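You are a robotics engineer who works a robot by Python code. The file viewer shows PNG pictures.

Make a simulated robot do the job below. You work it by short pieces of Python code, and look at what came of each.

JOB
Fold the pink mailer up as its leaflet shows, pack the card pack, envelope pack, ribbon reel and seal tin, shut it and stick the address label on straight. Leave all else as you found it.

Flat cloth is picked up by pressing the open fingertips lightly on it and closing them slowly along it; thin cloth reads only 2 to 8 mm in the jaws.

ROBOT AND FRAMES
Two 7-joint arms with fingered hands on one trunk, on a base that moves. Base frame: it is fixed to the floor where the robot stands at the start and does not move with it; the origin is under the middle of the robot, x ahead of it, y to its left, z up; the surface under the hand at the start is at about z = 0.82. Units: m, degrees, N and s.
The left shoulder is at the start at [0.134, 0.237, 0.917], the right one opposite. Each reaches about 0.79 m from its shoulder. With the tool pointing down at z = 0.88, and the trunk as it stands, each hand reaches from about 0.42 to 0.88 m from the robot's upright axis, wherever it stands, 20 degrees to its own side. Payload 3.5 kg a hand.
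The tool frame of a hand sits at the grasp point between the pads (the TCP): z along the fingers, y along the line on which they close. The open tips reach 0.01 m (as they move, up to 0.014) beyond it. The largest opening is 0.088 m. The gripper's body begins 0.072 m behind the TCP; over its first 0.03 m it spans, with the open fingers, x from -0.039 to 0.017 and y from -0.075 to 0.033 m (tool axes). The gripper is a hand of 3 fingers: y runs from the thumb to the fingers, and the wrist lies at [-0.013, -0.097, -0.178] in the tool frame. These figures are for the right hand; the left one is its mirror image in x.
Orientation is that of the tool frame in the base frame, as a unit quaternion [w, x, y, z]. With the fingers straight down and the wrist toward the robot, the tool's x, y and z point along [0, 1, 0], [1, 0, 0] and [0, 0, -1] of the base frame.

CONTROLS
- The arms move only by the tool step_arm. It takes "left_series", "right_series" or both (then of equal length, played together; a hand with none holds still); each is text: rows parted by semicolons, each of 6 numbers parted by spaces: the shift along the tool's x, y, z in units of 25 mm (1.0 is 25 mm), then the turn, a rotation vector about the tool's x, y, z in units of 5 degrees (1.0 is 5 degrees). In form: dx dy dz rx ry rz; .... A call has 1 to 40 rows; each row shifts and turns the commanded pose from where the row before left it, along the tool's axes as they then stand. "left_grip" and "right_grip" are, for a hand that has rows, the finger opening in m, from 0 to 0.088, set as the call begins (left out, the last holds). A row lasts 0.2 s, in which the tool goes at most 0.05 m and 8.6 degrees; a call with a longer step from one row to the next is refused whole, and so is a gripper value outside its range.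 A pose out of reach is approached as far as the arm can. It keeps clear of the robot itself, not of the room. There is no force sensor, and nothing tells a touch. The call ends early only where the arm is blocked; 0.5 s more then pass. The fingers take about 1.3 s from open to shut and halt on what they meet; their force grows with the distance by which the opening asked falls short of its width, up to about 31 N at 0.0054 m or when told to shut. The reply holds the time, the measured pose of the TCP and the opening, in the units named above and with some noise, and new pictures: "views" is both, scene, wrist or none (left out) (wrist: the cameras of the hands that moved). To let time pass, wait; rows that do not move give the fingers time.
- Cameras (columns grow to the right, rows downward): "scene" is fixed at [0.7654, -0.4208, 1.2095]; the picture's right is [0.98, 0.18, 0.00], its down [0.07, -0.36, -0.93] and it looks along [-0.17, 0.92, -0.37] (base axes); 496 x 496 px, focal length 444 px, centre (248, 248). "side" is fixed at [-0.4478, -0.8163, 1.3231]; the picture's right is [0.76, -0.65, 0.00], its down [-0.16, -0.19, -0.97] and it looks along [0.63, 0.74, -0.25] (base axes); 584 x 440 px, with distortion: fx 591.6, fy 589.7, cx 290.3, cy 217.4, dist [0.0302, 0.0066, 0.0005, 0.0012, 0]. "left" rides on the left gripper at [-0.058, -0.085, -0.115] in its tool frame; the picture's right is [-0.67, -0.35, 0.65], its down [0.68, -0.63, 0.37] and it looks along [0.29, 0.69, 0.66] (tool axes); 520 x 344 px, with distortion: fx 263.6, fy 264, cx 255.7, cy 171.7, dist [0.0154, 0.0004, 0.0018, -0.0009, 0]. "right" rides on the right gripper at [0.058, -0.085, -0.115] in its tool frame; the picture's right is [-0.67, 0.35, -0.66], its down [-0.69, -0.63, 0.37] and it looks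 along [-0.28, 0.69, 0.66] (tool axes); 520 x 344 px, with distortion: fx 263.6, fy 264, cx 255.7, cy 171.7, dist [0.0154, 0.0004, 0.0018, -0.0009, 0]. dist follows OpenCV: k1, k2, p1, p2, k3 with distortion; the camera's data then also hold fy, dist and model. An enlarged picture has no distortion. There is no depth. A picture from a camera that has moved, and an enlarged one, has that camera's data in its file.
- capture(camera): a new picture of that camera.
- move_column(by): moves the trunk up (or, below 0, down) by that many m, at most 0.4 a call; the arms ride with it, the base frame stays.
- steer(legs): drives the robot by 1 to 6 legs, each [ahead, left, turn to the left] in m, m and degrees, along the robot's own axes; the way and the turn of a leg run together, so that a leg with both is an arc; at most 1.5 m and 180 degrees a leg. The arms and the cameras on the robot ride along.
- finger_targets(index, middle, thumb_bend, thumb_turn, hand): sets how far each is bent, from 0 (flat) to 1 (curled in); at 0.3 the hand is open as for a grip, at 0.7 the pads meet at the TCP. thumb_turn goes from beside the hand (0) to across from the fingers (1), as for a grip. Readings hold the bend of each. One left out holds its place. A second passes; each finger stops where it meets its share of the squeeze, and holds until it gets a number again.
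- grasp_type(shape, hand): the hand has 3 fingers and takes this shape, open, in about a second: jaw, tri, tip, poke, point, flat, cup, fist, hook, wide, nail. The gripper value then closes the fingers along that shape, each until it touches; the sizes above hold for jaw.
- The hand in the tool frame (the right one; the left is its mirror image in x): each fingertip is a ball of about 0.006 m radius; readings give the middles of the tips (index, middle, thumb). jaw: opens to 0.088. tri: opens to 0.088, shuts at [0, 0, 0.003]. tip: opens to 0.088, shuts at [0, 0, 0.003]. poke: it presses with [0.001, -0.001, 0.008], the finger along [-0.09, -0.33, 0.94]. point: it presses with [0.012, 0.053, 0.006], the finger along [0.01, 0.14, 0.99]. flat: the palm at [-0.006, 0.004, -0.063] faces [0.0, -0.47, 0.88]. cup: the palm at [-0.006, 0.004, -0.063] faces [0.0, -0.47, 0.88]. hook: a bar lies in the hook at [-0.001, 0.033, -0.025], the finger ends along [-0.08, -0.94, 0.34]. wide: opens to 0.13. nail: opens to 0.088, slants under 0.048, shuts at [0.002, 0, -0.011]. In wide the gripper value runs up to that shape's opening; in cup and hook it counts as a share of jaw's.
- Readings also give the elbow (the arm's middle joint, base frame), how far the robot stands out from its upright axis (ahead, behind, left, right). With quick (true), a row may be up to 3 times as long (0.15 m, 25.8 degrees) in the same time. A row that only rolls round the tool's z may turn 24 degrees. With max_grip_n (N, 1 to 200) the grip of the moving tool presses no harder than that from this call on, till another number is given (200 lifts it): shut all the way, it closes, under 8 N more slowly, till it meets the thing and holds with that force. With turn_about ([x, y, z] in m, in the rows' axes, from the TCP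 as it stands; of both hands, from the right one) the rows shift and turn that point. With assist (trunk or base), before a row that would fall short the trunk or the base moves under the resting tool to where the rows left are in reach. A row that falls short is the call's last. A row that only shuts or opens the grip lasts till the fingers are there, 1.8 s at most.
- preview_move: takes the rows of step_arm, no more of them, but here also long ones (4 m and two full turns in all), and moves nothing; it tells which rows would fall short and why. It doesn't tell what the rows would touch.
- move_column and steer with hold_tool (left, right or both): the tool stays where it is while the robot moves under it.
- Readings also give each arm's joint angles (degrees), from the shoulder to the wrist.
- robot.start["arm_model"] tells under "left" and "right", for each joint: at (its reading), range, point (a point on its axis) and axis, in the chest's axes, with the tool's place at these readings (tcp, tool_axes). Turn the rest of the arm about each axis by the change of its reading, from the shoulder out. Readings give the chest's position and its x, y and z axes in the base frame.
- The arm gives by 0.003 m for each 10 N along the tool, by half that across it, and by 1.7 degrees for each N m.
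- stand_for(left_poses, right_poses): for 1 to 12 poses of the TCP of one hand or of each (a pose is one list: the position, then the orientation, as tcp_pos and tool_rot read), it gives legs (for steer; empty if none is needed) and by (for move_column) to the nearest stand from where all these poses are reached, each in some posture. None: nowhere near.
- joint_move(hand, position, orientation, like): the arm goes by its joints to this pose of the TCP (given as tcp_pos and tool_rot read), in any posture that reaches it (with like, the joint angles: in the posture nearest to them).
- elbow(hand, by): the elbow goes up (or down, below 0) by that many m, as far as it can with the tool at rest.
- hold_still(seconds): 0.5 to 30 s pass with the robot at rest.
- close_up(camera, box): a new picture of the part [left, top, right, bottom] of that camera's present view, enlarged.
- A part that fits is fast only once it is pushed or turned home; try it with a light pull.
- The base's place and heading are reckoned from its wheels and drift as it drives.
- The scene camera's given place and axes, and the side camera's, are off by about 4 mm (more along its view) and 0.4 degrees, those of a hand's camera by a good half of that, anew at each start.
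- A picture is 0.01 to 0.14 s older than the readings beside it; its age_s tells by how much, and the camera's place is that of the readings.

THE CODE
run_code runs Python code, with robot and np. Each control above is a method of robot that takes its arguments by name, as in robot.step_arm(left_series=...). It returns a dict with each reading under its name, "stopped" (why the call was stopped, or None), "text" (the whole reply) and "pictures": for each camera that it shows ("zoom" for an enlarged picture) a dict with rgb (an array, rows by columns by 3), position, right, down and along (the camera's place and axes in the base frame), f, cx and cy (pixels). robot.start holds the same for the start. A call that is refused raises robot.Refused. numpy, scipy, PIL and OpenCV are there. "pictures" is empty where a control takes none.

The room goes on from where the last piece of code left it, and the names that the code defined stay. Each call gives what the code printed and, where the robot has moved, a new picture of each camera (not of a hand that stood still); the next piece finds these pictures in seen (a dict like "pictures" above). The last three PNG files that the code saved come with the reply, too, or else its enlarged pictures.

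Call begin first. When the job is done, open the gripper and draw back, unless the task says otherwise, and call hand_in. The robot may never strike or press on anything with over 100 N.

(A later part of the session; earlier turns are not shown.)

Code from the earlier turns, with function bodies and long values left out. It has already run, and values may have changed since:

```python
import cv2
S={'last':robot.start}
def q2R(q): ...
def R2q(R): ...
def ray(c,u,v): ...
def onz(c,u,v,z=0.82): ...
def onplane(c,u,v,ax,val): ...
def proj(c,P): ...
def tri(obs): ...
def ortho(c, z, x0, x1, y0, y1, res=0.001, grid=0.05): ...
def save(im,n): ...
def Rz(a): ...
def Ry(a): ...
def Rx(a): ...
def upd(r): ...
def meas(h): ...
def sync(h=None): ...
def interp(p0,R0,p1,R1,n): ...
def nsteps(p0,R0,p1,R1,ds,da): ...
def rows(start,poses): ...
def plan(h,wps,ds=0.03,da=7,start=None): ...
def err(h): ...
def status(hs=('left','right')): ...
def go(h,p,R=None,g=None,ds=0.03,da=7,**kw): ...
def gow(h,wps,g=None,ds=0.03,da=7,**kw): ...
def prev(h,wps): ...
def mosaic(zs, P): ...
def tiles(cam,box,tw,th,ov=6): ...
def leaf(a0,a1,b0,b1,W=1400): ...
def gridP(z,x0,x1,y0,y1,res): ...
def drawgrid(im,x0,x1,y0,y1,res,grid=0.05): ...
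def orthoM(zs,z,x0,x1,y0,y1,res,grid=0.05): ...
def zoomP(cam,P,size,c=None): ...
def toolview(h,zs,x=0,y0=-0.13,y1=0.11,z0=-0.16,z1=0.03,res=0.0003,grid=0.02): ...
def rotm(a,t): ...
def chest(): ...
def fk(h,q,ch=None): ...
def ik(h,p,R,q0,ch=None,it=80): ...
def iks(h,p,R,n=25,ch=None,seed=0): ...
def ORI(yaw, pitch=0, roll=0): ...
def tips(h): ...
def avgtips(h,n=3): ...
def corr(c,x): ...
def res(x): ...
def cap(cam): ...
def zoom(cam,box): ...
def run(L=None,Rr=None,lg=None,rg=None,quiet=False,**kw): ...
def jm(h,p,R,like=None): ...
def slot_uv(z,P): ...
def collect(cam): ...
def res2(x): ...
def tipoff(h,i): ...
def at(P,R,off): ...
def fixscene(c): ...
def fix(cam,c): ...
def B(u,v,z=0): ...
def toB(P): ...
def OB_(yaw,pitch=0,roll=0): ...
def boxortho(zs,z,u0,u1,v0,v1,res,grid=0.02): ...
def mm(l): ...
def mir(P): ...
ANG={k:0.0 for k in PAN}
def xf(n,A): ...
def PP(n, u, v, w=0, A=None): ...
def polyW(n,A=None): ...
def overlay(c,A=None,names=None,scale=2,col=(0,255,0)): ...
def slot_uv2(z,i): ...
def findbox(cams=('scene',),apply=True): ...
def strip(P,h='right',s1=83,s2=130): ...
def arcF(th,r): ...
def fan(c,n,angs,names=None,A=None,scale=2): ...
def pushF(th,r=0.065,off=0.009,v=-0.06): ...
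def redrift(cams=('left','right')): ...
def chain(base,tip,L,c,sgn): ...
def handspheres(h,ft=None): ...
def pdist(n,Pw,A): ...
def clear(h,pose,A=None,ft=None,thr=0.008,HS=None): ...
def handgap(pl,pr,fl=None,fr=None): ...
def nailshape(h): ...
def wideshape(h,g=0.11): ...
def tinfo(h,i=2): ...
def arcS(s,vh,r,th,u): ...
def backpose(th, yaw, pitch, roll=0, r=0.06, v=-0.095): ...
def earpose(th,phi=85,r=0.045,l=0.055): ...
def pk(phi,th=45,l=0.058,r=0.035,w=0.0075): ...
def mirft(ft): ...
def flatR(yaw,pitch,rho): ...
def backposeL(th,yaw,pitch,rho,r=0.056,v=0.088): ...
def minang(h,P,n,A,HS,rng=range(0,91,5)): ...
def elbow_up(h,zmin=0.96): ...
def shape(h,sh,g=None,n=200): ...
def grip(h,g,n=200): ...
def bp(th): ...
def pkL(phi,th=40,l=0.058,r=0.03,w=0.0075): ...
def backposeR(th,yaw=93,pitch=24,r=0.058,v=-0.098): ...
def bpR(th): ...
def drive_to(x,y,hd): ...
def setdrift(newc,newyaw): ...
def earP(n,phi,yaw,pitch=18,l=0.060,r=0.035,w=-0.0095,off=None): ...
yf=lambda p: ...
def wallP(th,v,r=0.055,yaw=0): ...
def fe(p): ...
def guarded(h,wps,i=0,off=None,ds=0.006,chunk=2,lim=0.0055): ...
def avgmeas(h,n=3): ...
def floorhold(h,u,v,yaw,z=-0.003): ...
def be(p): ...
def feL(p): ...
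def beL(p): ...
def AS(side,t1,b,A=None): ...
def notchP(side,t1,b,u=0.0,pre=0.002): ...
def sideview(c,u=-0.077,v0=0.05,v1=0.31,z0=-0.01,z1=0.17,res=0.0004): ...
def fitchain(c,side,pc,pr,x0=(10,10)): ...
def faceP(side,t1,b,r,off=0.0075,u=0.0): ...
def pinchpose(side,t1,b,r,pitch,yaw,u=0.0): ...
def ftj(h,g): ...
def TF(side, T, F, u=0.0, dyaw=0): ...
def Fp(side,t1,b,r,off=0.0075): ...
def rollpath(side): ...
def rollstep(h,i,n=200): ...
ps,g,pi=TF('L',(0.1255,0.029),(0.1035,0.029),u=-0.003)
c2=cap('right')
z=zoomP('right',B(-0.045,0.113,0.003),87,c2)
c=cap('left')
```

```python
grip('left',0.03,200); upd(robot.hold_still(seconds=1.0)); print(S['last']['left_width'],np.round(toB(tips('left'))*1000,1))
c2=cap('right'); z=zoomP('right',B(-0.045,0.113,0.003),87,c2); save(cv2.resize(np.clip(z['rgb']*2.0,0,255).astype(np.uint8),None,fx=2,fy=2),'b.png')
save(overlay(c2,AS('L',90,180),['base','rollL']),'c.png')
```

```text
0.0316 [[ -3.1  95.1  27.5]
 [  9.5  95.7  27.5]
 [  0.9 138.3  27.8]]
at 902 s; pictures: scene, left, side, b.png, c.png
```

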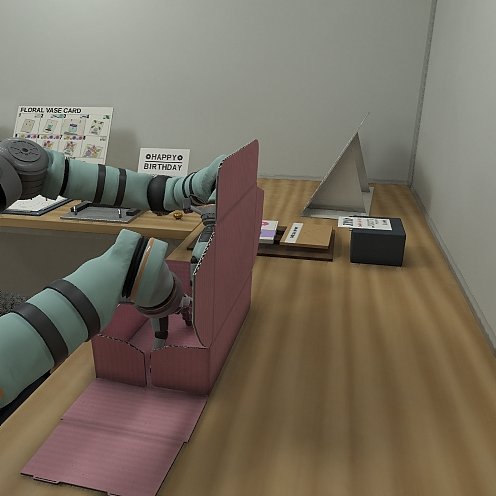

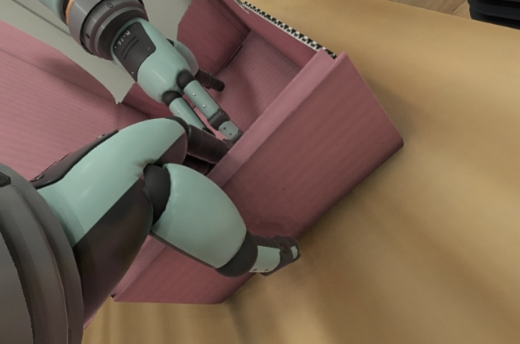

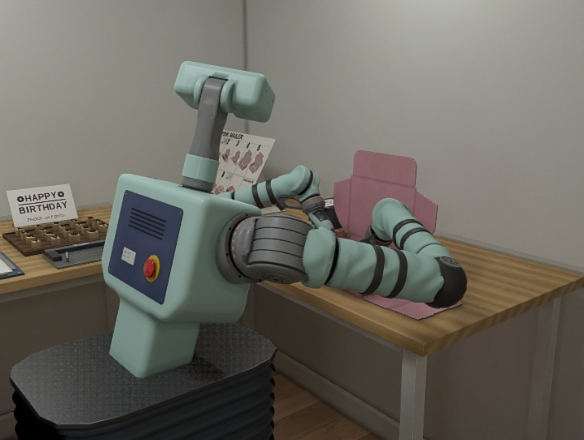

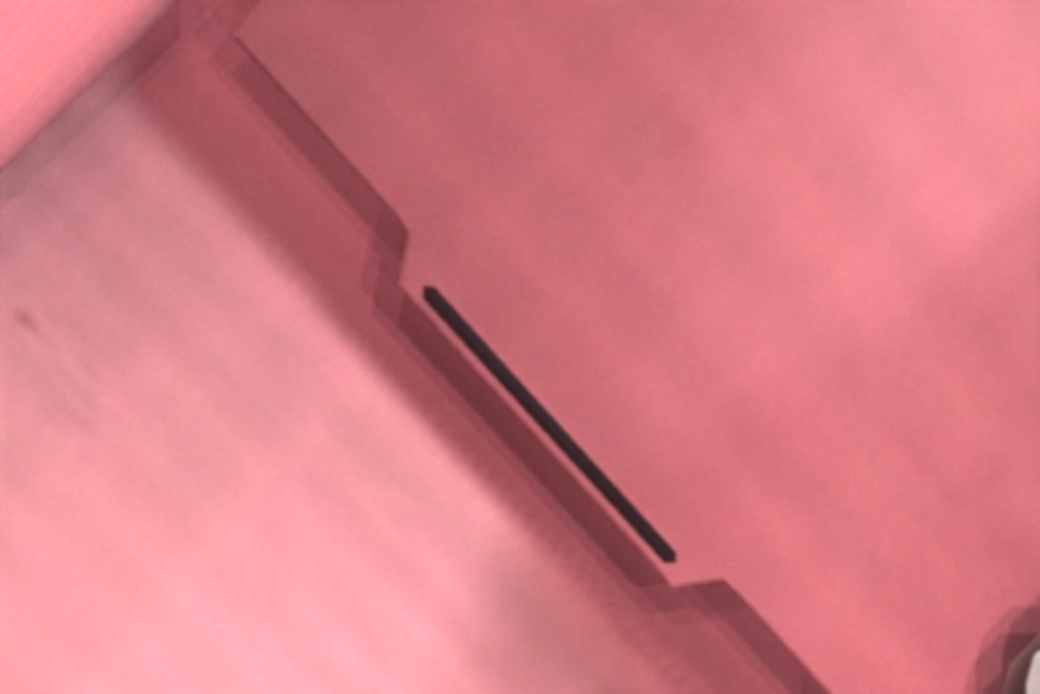

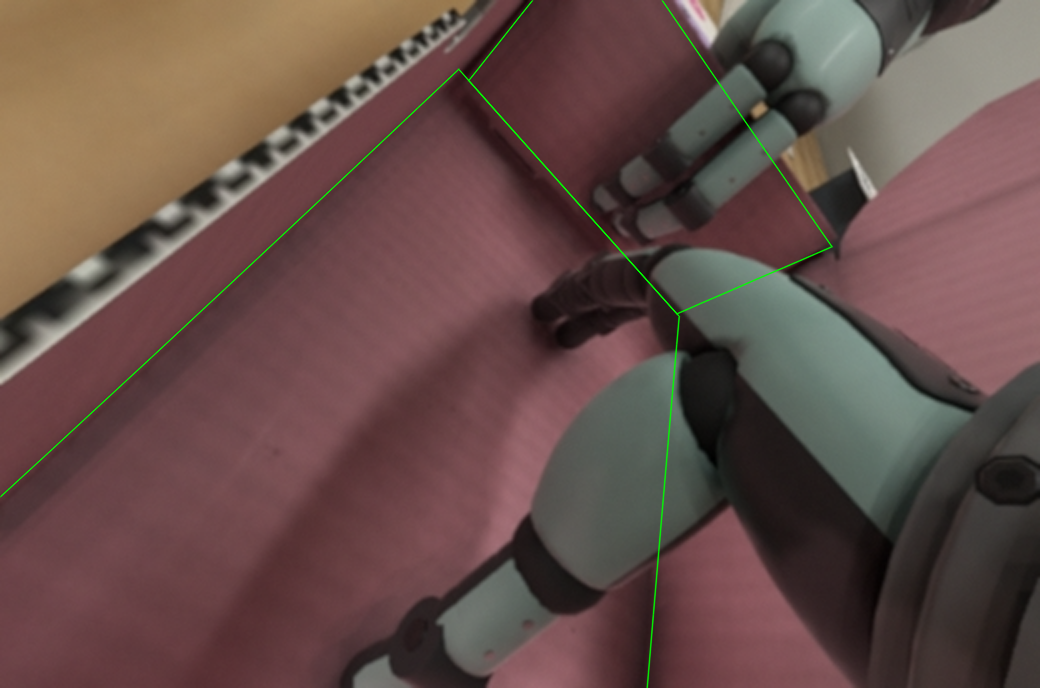

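```python
ps,g,pi=TF('L',(0.1265,0.034),(0.1045,0.034),u=-0.003)
gow('left',[ps],ds=0.003,quiet=True)
grip('left',0.0,12); print(S['last']['left_width'],np.round(toB(tips('left'))*1000,1),err('left'))
def tabshot(cam='right',P=None):
    c2=cap(cam); z=zoomP(cam,B(-0.045,0.113,0.003) if P is None else P,87,c2); return np.clip(z['rgb']*2.0,0,255).astype(np.uint8)
ims=[tabshot()]
for dz in (0.004,0.007,0.010):
    gow('left',[(ps[0]-[0,0,dz],ps[1])],ds=0.002,quiet=True); print(S['last']['left_width'],np.round(toB(tips('left'))*1000,1),err('left'))
    ims.append(tabshot())
save(np.vstack([np.hstack(ims[:2]),np.hstack(ims[2:])]),'a.png')
```

```text
0.0213 [[ -5.1 102.2  32.5]
 [  9.7  99.4  32.6]
 [ -1.2 126.4  33.7]] (array([ 0.0028,  0.0015, -0.0013]), array([-0.0058, -0.229 , -0.0587]))
0.0173 [[ -5.1 105.6  29.6]
 [  9.9 105.2  30.8]
 [  0.4 126.8  30.8]] (array([0.0031, 0.0036, 0.    ]), array([-0.0117, -0.458 , -0.1732]))
0.0166 [[ -5.3 105.7  27.8]
 [  9.7 105.4  29. ]
 [  0.1 126.9  29. ]] (array([0.0029, 0.0038, 0.0012]), array([-0.1262, -0.4551, -0.0587]))
0.0161 [[ -5.7 106.2  25.7]
 [  9.2 105.1  26.6]
 [ -0.4 126.6  26.6]] (array([0.0024, 0.0035, 0.0018]), array([-0.1262, -0.4551, -0.0587]))
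at 907 s; pictures: scene, left, side, a.png
```

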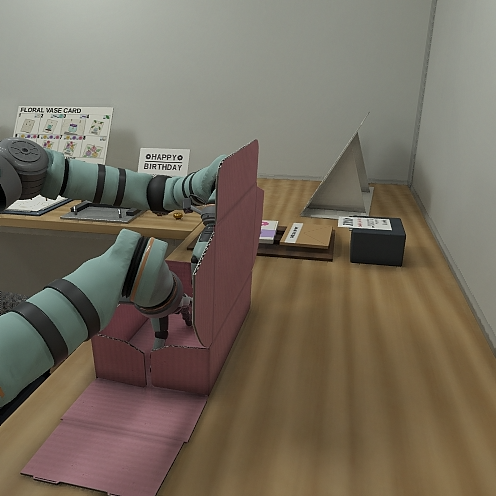

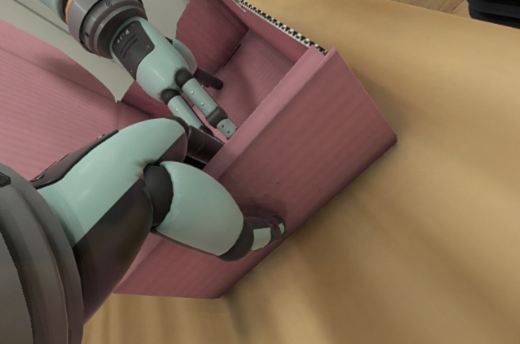

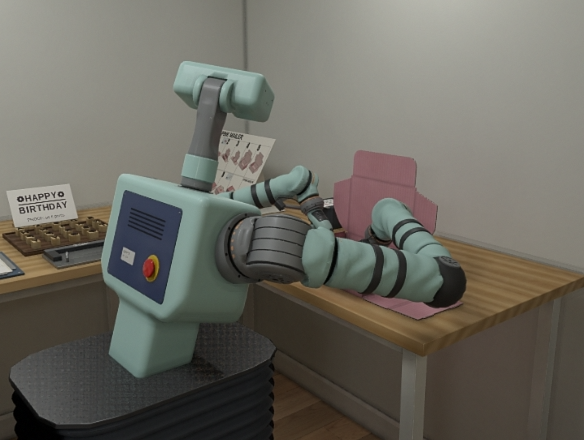

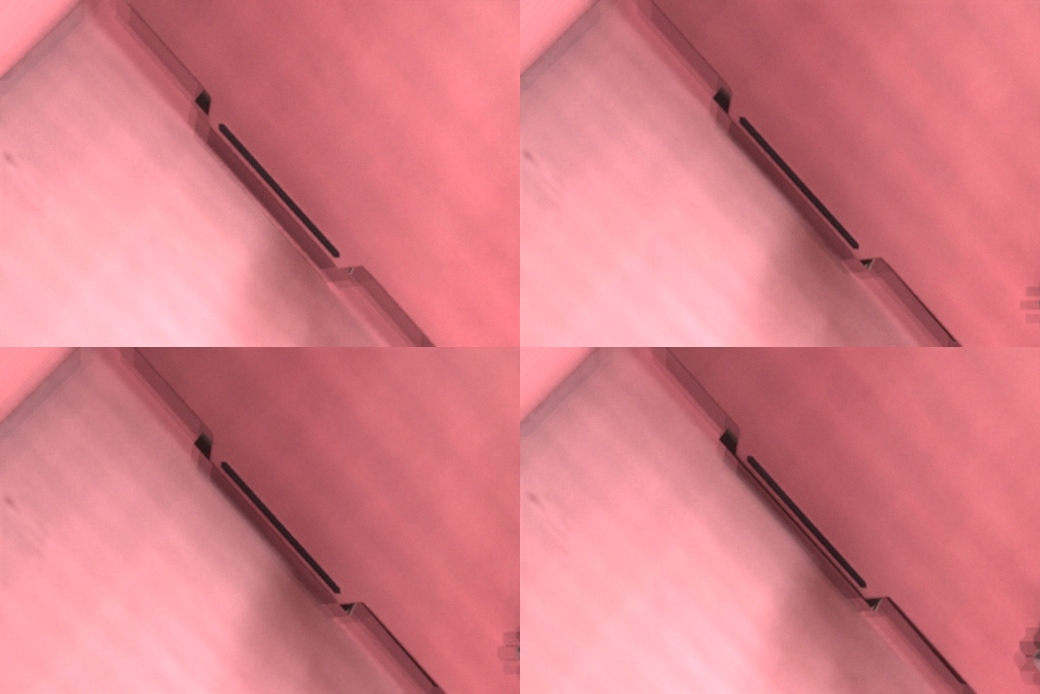

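```python
import os
print(os.getcwd(),[(f,os.path.getsize(f)) for f in os.listdir('.') if f.endswith('.png')])
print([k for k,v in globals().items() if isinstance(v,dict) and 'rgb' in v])
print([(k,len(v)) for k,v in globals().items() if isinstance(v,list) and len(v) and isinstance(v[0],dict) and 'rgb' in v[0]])
```

```text
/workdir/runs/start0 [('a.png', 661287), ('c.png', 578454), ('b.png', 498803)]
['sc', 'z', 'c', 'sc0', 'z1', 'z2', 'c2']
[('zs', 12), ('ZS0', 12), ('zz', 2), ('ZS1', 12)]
at 907 s; pictures: none, as the robot has not moved
```

```python
grip('left',0.0,200); upd(robot.hold_still(seconds=0.5)); print(S['last']['left_width'],np.round(toB(tips('left'))*1000,1),err('left'))
ims=[tabshot()]
for dz in (0.013,0.016,0.019):
    gow('left',[(ps[0]-[0,0,dz],ps[1])],ds=0.002,quiet=True); print(S['last']['left_width'],np.round(toB(tips('left'))*1000,1),err('left'))
    ims.append(tabshot())
    if err('left')[0][2]>0.007: break
while len(ims)<4: ims.append(ims[-1])
save(np.vstack([np.hstack(ims[:2]),np.hstack(ims[2:])]),'a.png')
```

```text
0.0119 [[ -1.7 110.8  26.5]
 [  8.8 109.7  26.7]
 [ -0.2 125.9  26.1]] (array([0.0027, 0.0055, 0.0013]), array([-0.0117, -0.458 , -0.1732]))
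0.012 [[ -1.9 109.4  26.1]
 [  8.8 108.3  27.4]
 [ -0.5 124.5  25.7]] (array([0.0024, 0.0041, 0.0039]), array([-0.1291, -0.5696, -0.1732]))
0.0129 [[ -2.9 109.4  26.6]
 [  8.3 108.3  28.5]
 [ -0.8 125.1  27.6]] (array([0.0014, 0.0041, 0.0074]), array([-0.132 , -0.6841, -0.1732]))
at 909 s; pictures: scene, left, side, a.png
```

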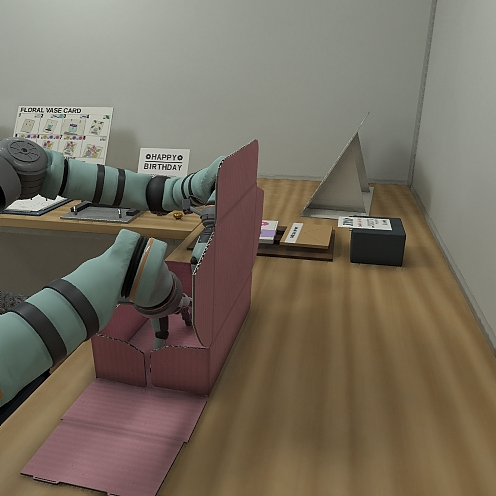

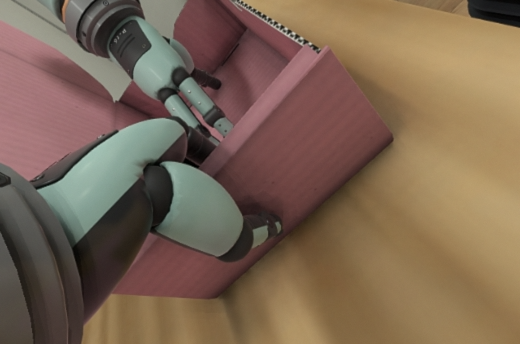

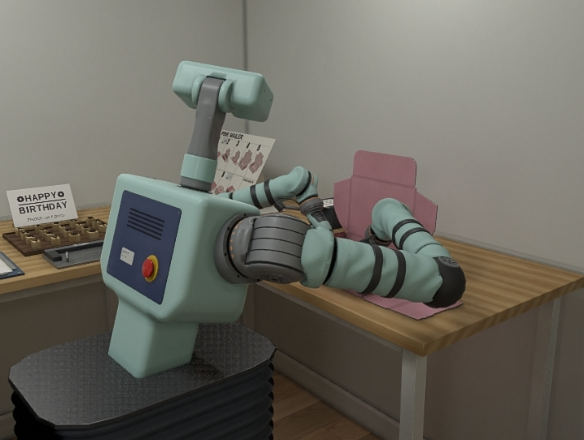

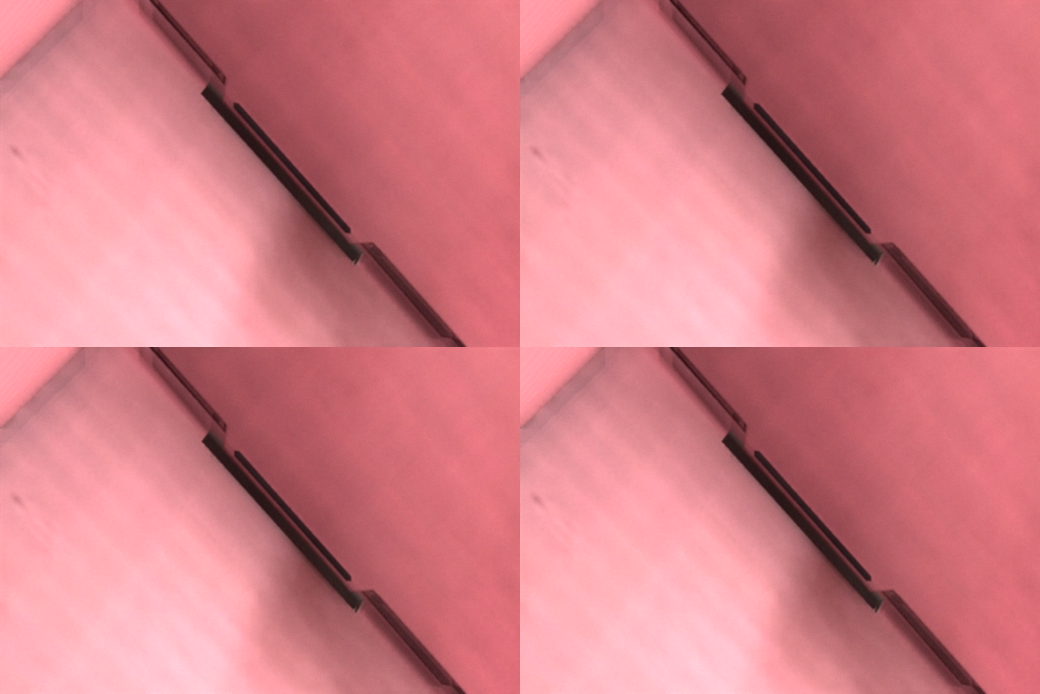

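```python
gow('left',[(ps[0]-[0,0,0.012],ps[1])],ds=0.002,quiet=True)
ims=[]
for g in (0.012,0.018,0.024,0.03):
    grip('left',g,200); upd(robot.hold_still(seconds=0.5)); print(S['last']['left_width'],np.round(toB(tips('left'))*1000,1).tolist(),np.round(err('left')[0]*1000,1))
    ims.append(tabshot())
save(np.vstack([np.hstack(ims[:2]),np.hstack(ims[2:])]),'a.png')
```

```text
0.0123 [[-4.4, 108.9, 20.9], [10.3, 107.3, 21.6], [0.6, 127.6, 21.4]] [ 4.1  3.8 -1.2]
0.0177 [[-5.0, 101.6, 20.2], [7.1, 100.7, 19.5], [-1.4, 127.7, 20.1]] [ 1.6  0.2 -1.7]
0.0225 [[-6.7, 98.4, 18.8], [7.1, 97.1, 20.3], [0.3, 129.8, 20.5]] [ 1.5  0.1 -1.8]
0.0318 [[-6.4, 95.2, 19.1], [7.2, 95.7, 19.6], [-1.0, 136.4, 20.1]] [ 1.7  0.4 -1.6]
at 916 s; pictures: scene, left, side, a.png
```

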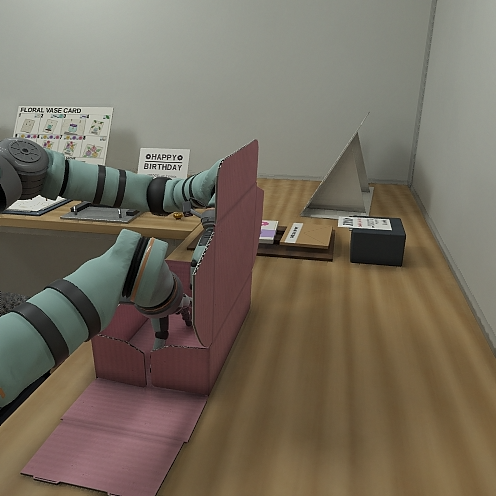

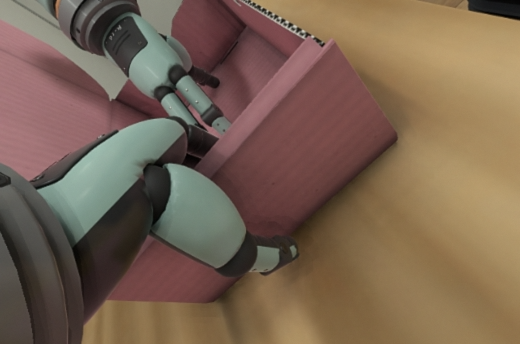

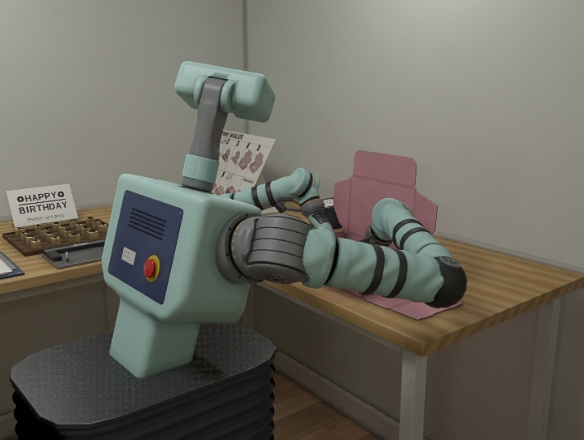

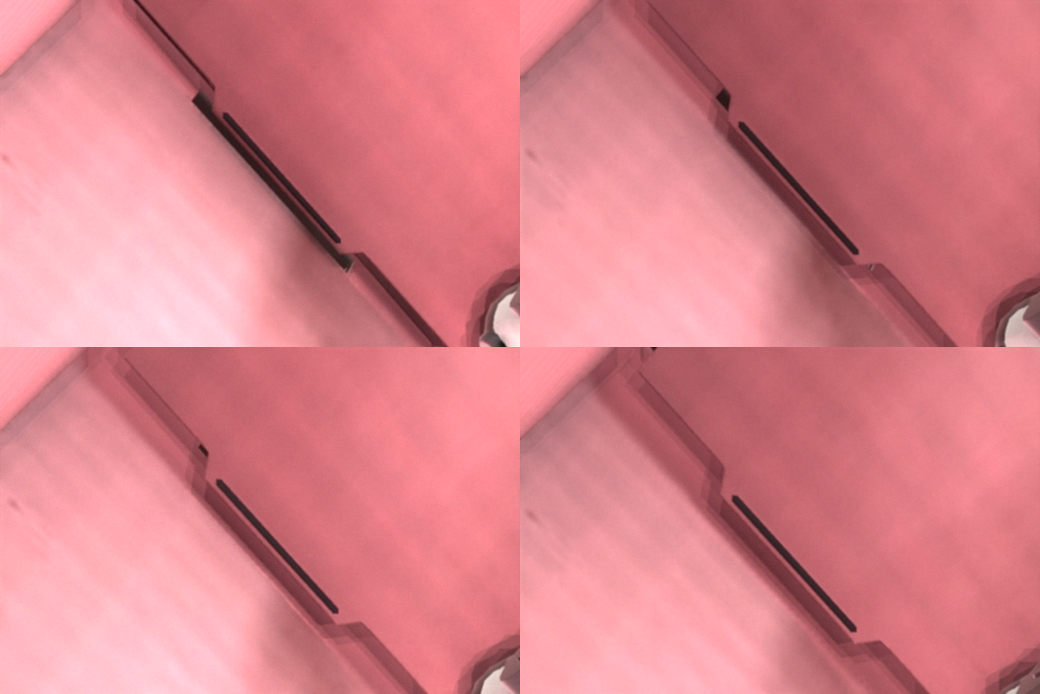

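```python
ps,g,pi=TF('L',(0.1275,0.024),(0.1055,0.024),u=-0.003)
gow('left',[ps],ds=0.003,quiet=True)
grip('left',0.0,200); print(S['last']['left_width'],np.round(toB(tips('left'))*1000,1).tolist(),np.round(err('left')[0]*1000,1))
c=cap('left'); z=zoomP('left',B(-0.077,0.117,0.078),90,c); zL=z
def marks(z,pts,scale=2,gain=1.0,col=(0,255,0)):
    im=cv2.resize(np.clip(z['rgb']*gain,0,255).astype(np.uint8),None,fx=scale,fy=scale,interpolation=cv2.INTER_CUBIC)
    for P in pts:
        uv=(proj(z,np.atleast_2d(P))+0.5)*scale-0.5
        if len(uv)==1: cv2.drawMarker(im,tuple(int(round(x)) for x in uv[0]),col,cv2.MARKER_CROSS,9,1)
        else: cv2.polylines(im,[np.round(uv*8).astype(np.int32)],False,col,1,cv2.LINE_AA,3)
    return im
save(marks(z,[np.array([B(-0.0775,v,zz) for v,zz in [(0.1215,0.06),(0.1215,0.0795),(0.1125,0.0795),(0.1125,0.06)]])],gain=1.3),'a.png')
c2=cap('right'); z=zoomP('right',B(0.075,0.117,0.075),90,c2); zR=z
save(marks(z,[np.array([B(0.0775,v,zz) for v,zz in [(0.1215,0.06),(0.1215,0.0795),(0.1125,0.0795),(0.1125,0.06)]])],gain=1.6),'b.png')
z=zoomP('right',B(-0.045,0.113,0.003),87,c2); zT=z
save(marks(z,[np.array([B(u,v,0.003) for u,v in [(-0.058,0.1125),(-0.026,0.1125),(-0.026,0.117),(-0.058,0.117),(-0.058,0.1125)]]),np.array([B(-0.07,0.1125,zz) for zz in (0.003,0.013)])],gain=2),'c.png')
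```

```text
0.0132 [[-5.7, 110.3, 21.6], [8.5, 109.2, 21.0], [-1.5, 125.6, 21.0]] [ 3.1  5.4 -3.8]
at 918 s; pictures: scene, left, side, a.png, b.png, c.png
```

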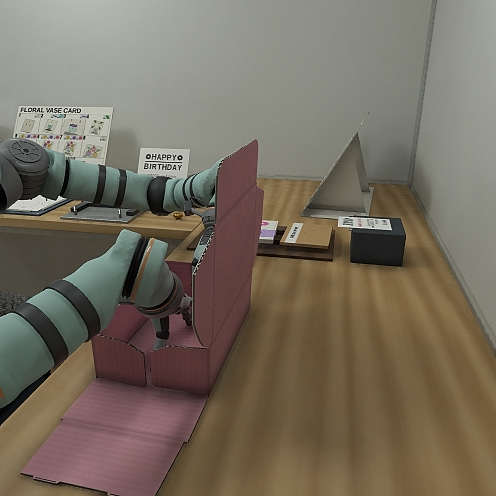

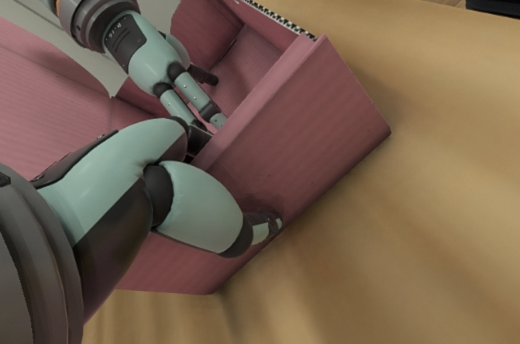

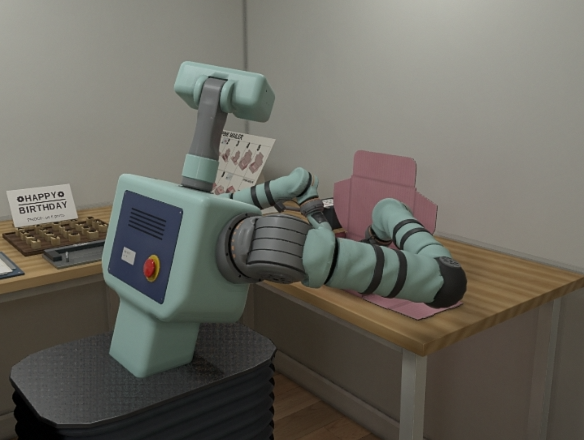

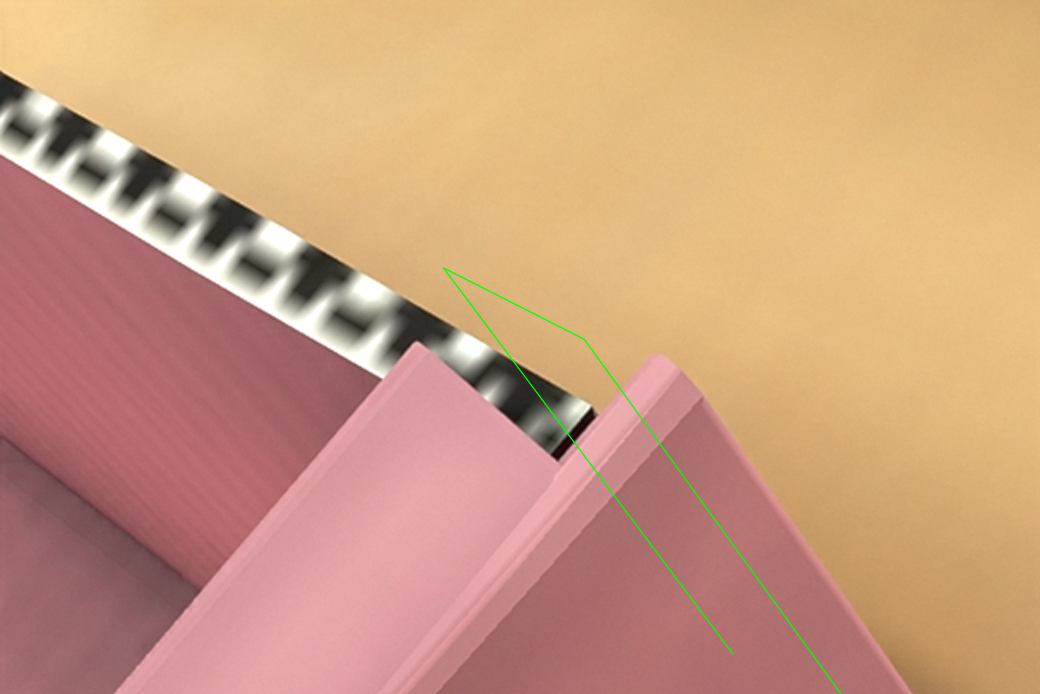

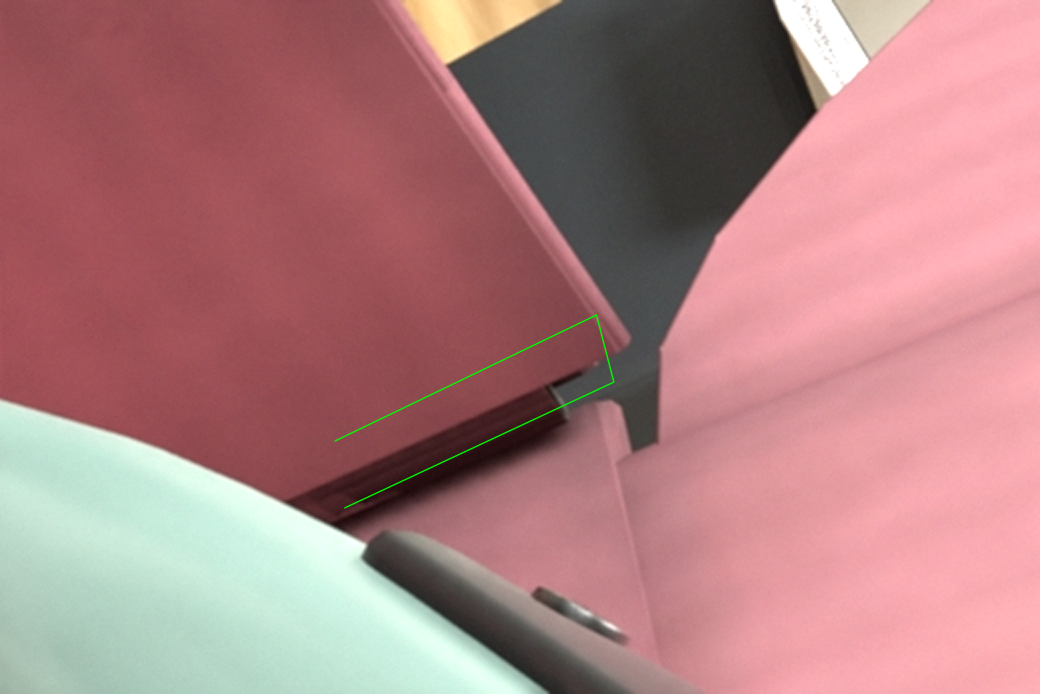

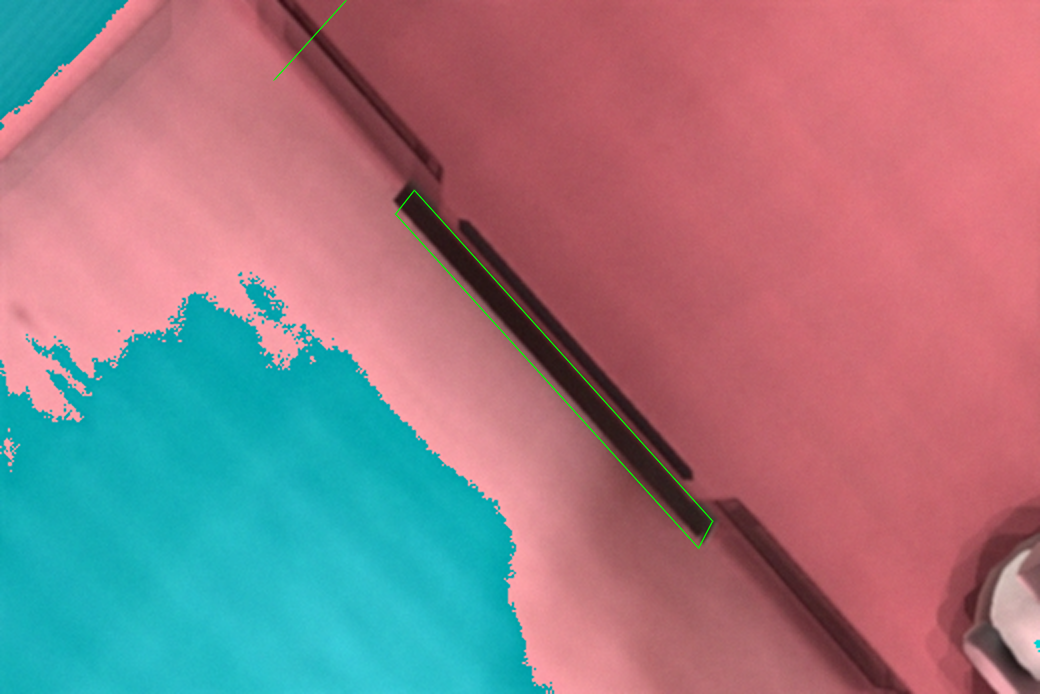

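```python
grip('left',0.014,200)
def topshot():
    c=cap('left'); z=zoomP('left',B(-0.077,0.117,0.078),90,c); return np.clip(z['rgb']*1.3,0,255).astype(np.uint8)
ims=[]
for zt in (0.020,0.016,0.013,0.010):
    ps,g,pi=TF('L',(0.1285,zt),(0.1045,zt),u=-0.003)
    gow('left',[ps],ds=0.002,quiet=True); print(zt,S['last']['left_width'],np.round(toB(tips('left'))*1000,1).tolist(),np.round(err('left')[0]*1000,1))
    ims.append(np.hstack([tabshot(),topshot()]))
    if err('left')[0][2]>0.004: break
save(np.vstack(ims),'a.png')
```

```text
0.02 0.0154 [[-5.0, 103.1, 18.6], [8.7, 103.0, 19.0], [-0.1, 126.7, 20.2]] [3.1 1.6 0.2]
0.016 0.0152 [[-6.7, 101.0, 13.9], [7.4, 102.3, 13.1], [-1.2, 127.0, 14.2]] [ 1.8  0.9 -1.7]
0.013 0.0144 [[-5.9, 105.1, 13.5], [8.9, 104.5, 13.6], [-0.3, 125.8, 13.5]] [3.1 1.8 0.5]
0.01 0.0133 [[-5.3, 106.8, 9.8], [9.2, 106.4, 10.6], [-0.6, 126.7, 10.5]] [2.9 2.7 0.5]
at 923 s; pictures: scene, left, side, a.png
```

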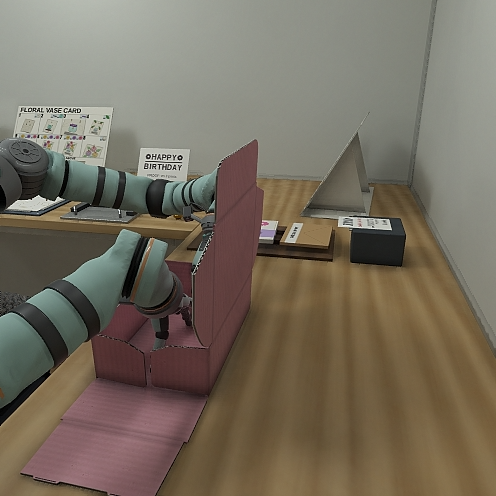

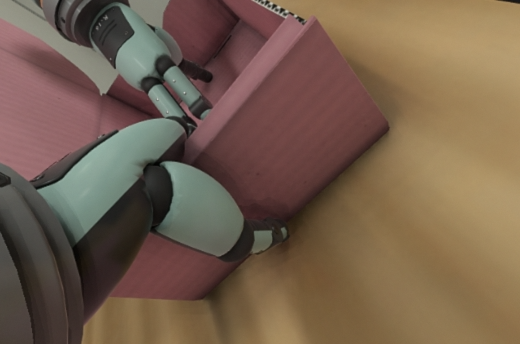

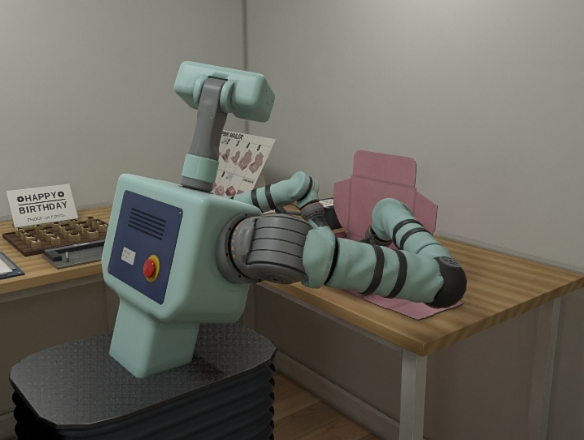

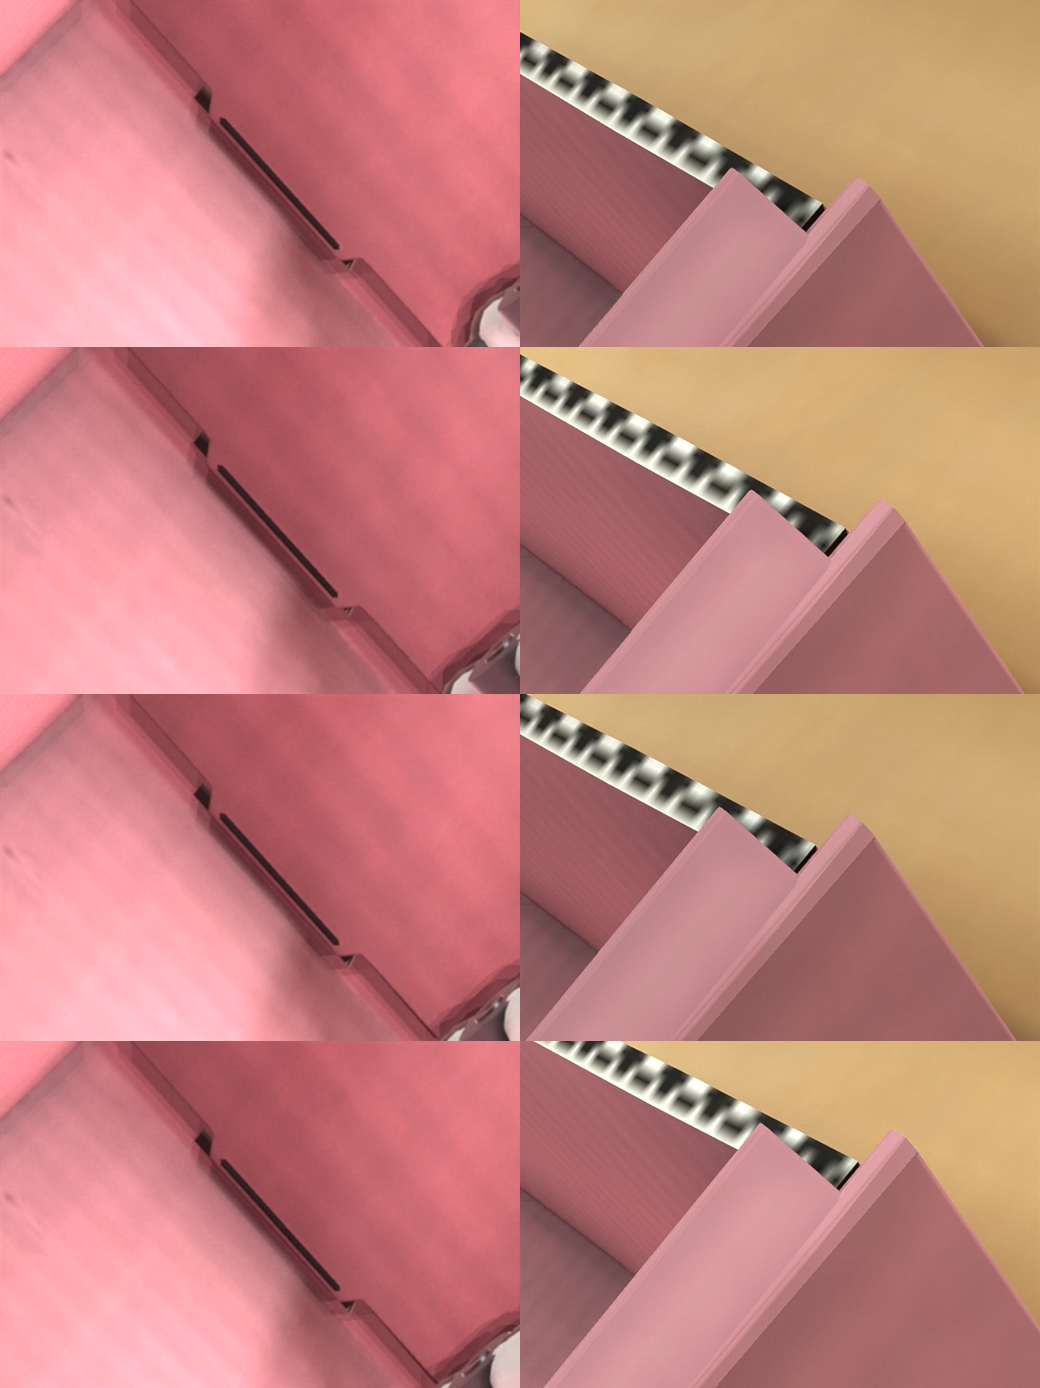

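```python
ims=[]
for pi in (-6,-11,-15,-19):
    ps=at(B(-0.003,0.1165,0.0135),OB_(-90,pi),np.array([0,0,0.002]))
    gow('left',[ps],ds=0.002,da=1.5,quiet=True); print(pi,S['last']['left_width'],np.round(toB(tips('left'))*1000,1).tolist(),np.round(err('left')[0]*1000,1),np.round(err('left')[1],1),np.round(err('right')[0]*1000,1))
    ims.append(np.hstack([tabshot(),topshot()]))
    if np.linalg.norm(err('left')[0])>0.008 or np.linalg.norm(err('left')[1])>2.5: break
save(np.vstack(ims),'a.png')
```

```text
-6 0.0149 [[-4.9, 103.8, 9.2], [8.6, 103.5, 9.1], [0.1, 129.2, 12.1]] [ 2.8  2.3 -2.2] [-0.3 -0.3 -0.3] [2.1 0.1 7.4]
-11 0.0137 [[-4.1, 107.4, 10.1], [8.6, 105.6, 8.1], [-0.3, 127.7, 14.1]] [ 3.   3.2 -1.2] [-0.4 -0.4 -0.3] [1.9 0.9 7.5]
-15 0.0175 [[-4.7, 106.3, 10.8], [9.7, 106.3, 9.3], [0.6, 129.0, 15.8]] [3.9 4.6 0.1] [-1.6 -0.3 -0.1] [1.7 1.1 7.7]
-19 0.0172 [[-4.0, 108.2, 10.5], [10.4, 108.3, 9.1], [1.3, 130.7, 16.7]] [4.7 6.3 0.6] [-2.7 -0.4 -0.3] [1.9 0.5 7.4]
at 928 s; pictures: scene, left, side, a.png
```

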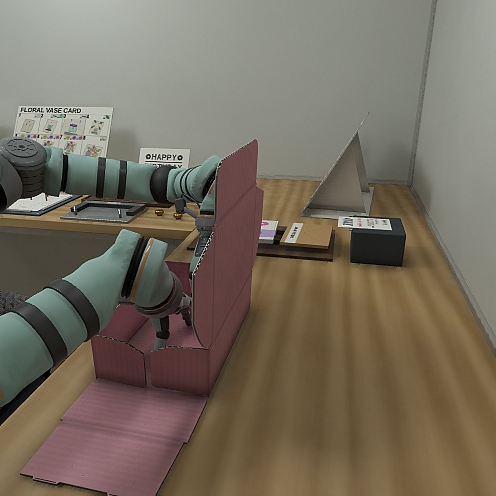

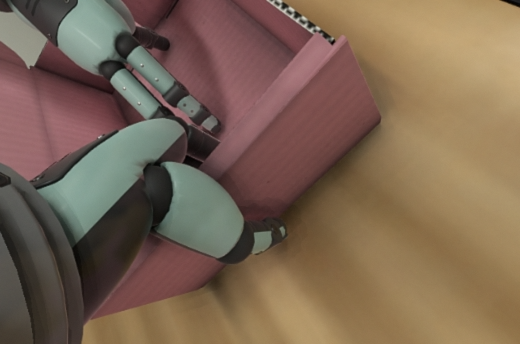

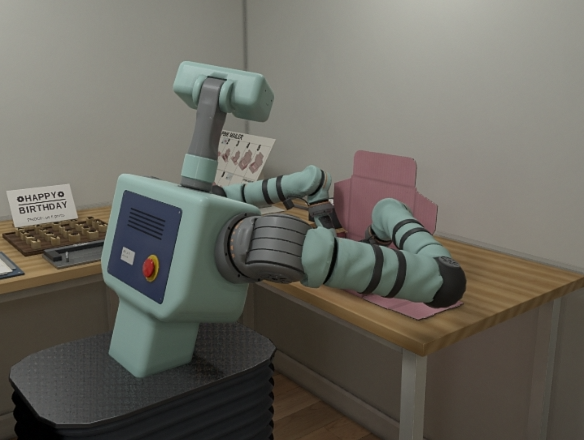

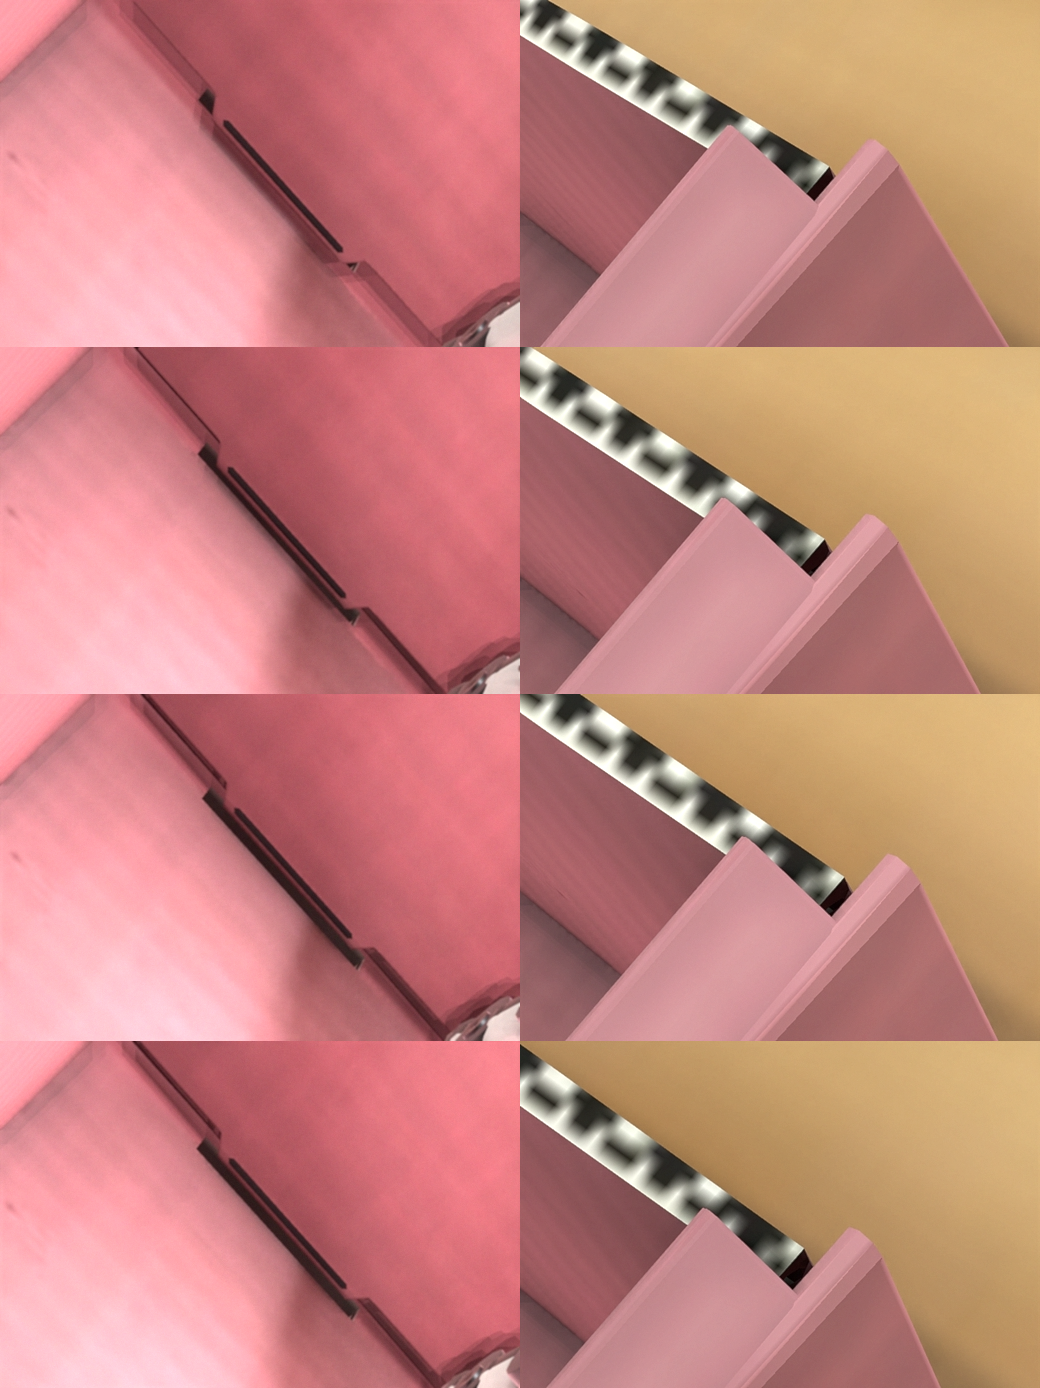

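```python
gow('left',[at(B(-0.003,0.1165,0.0135),OB_(-90,-4),np.array([0,0,0.002]))],ds=0.003,da=3,quiet=True)
grip('left',0.026,200); ims=[tabshot()]
gow('left',[at(B(0.022,0.1165,0.026),OB_(-90,0),np.array([0,0,0.002]))],ds=0.004,da=3,quiet=True)
grip('left',0.012,200); print(S['last']['left_width'],np.round(toB(tips('left'))*1000,1).tolist(),np.round(err('left')[0]*1000,1))
ims.append(tabshot()); save(np.hstack(ims),'a.png')
ANG.update({'sideL':89,'stripL':56,'rollL':123,'feL':90,'beL':90,'front':91})
FT_SH=ftj('right',0.0)
for yaw,pi in [(85,20),(85,35),(70,30),(60,30)]:
    ps=at(B(-0.04,0.113,0.088),OB_(yaw,pi),np.array([0,0,0.003]))
    print(yaw,pi,handgap(meas('left'),ps,None,FT_SH),clear('right',ps,ANG,FT_SH))
    prev('right',[(B(-0.005,-0.025,0.13),OB_(85)),(ps[0]+[0,-0.03,0.03],ps[1]),ps])
```

```text
0.0139 [[24.0, 110.0, 25.4], [33.6, 108.8, 25.3], [24.7, 125.4, 26.4]] [ 2.4  4.1 -1.5]
85 20 (24, 'palm', 'middle1') ['sideL-index2 4i', 'stripL-middle2 -2o', 'rollL-middle2 -0i']
every row is in reach
right fingertips at the last pose, as now bent (base frame): [[0.536, 0.328, 0.933], [0.55, 0.327, 0.932], [0.525, 0.214, 0.892]]
85 35 (25, 'palm', 'middle1') ['sideL-index2 5i', 'stripL-middle2 -0o', 'rollL-thumb2 0o']
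every row is in reach
right fingertips at the last pose, as now bent (base frame): [[0.534, 0.319, 0.946], [0.549, 0.318, 0.946], [0.526, 0.219, 0.877]]
70 30 (22, 'palm', 'middle1') ['sideL-index2 5i', 'stripL-middle2 -0o', 'rollL-thumb2 0o']
every row is in reach
right fingertips at the last pose, as now bent (base frame): [[0.548, 0.32, 0.942], [0.561, 0.316, 0.942], [0.511, 0.221, 0.882]]
60 30 (21, 'palm', 'middle1') ['sideL-index2 4i', 'stripL-index2 -0o', 'rollL-thumb2 -0o']
every row is in reach
right fingertips at the last pose, as now bent (base frame): [[0.555, 0.317, 0.942], [0.568, 0.31, 0.942], [0.502, 0.226, 0.882]]
at 933 s; pictures: scene, left, side, a.png
```

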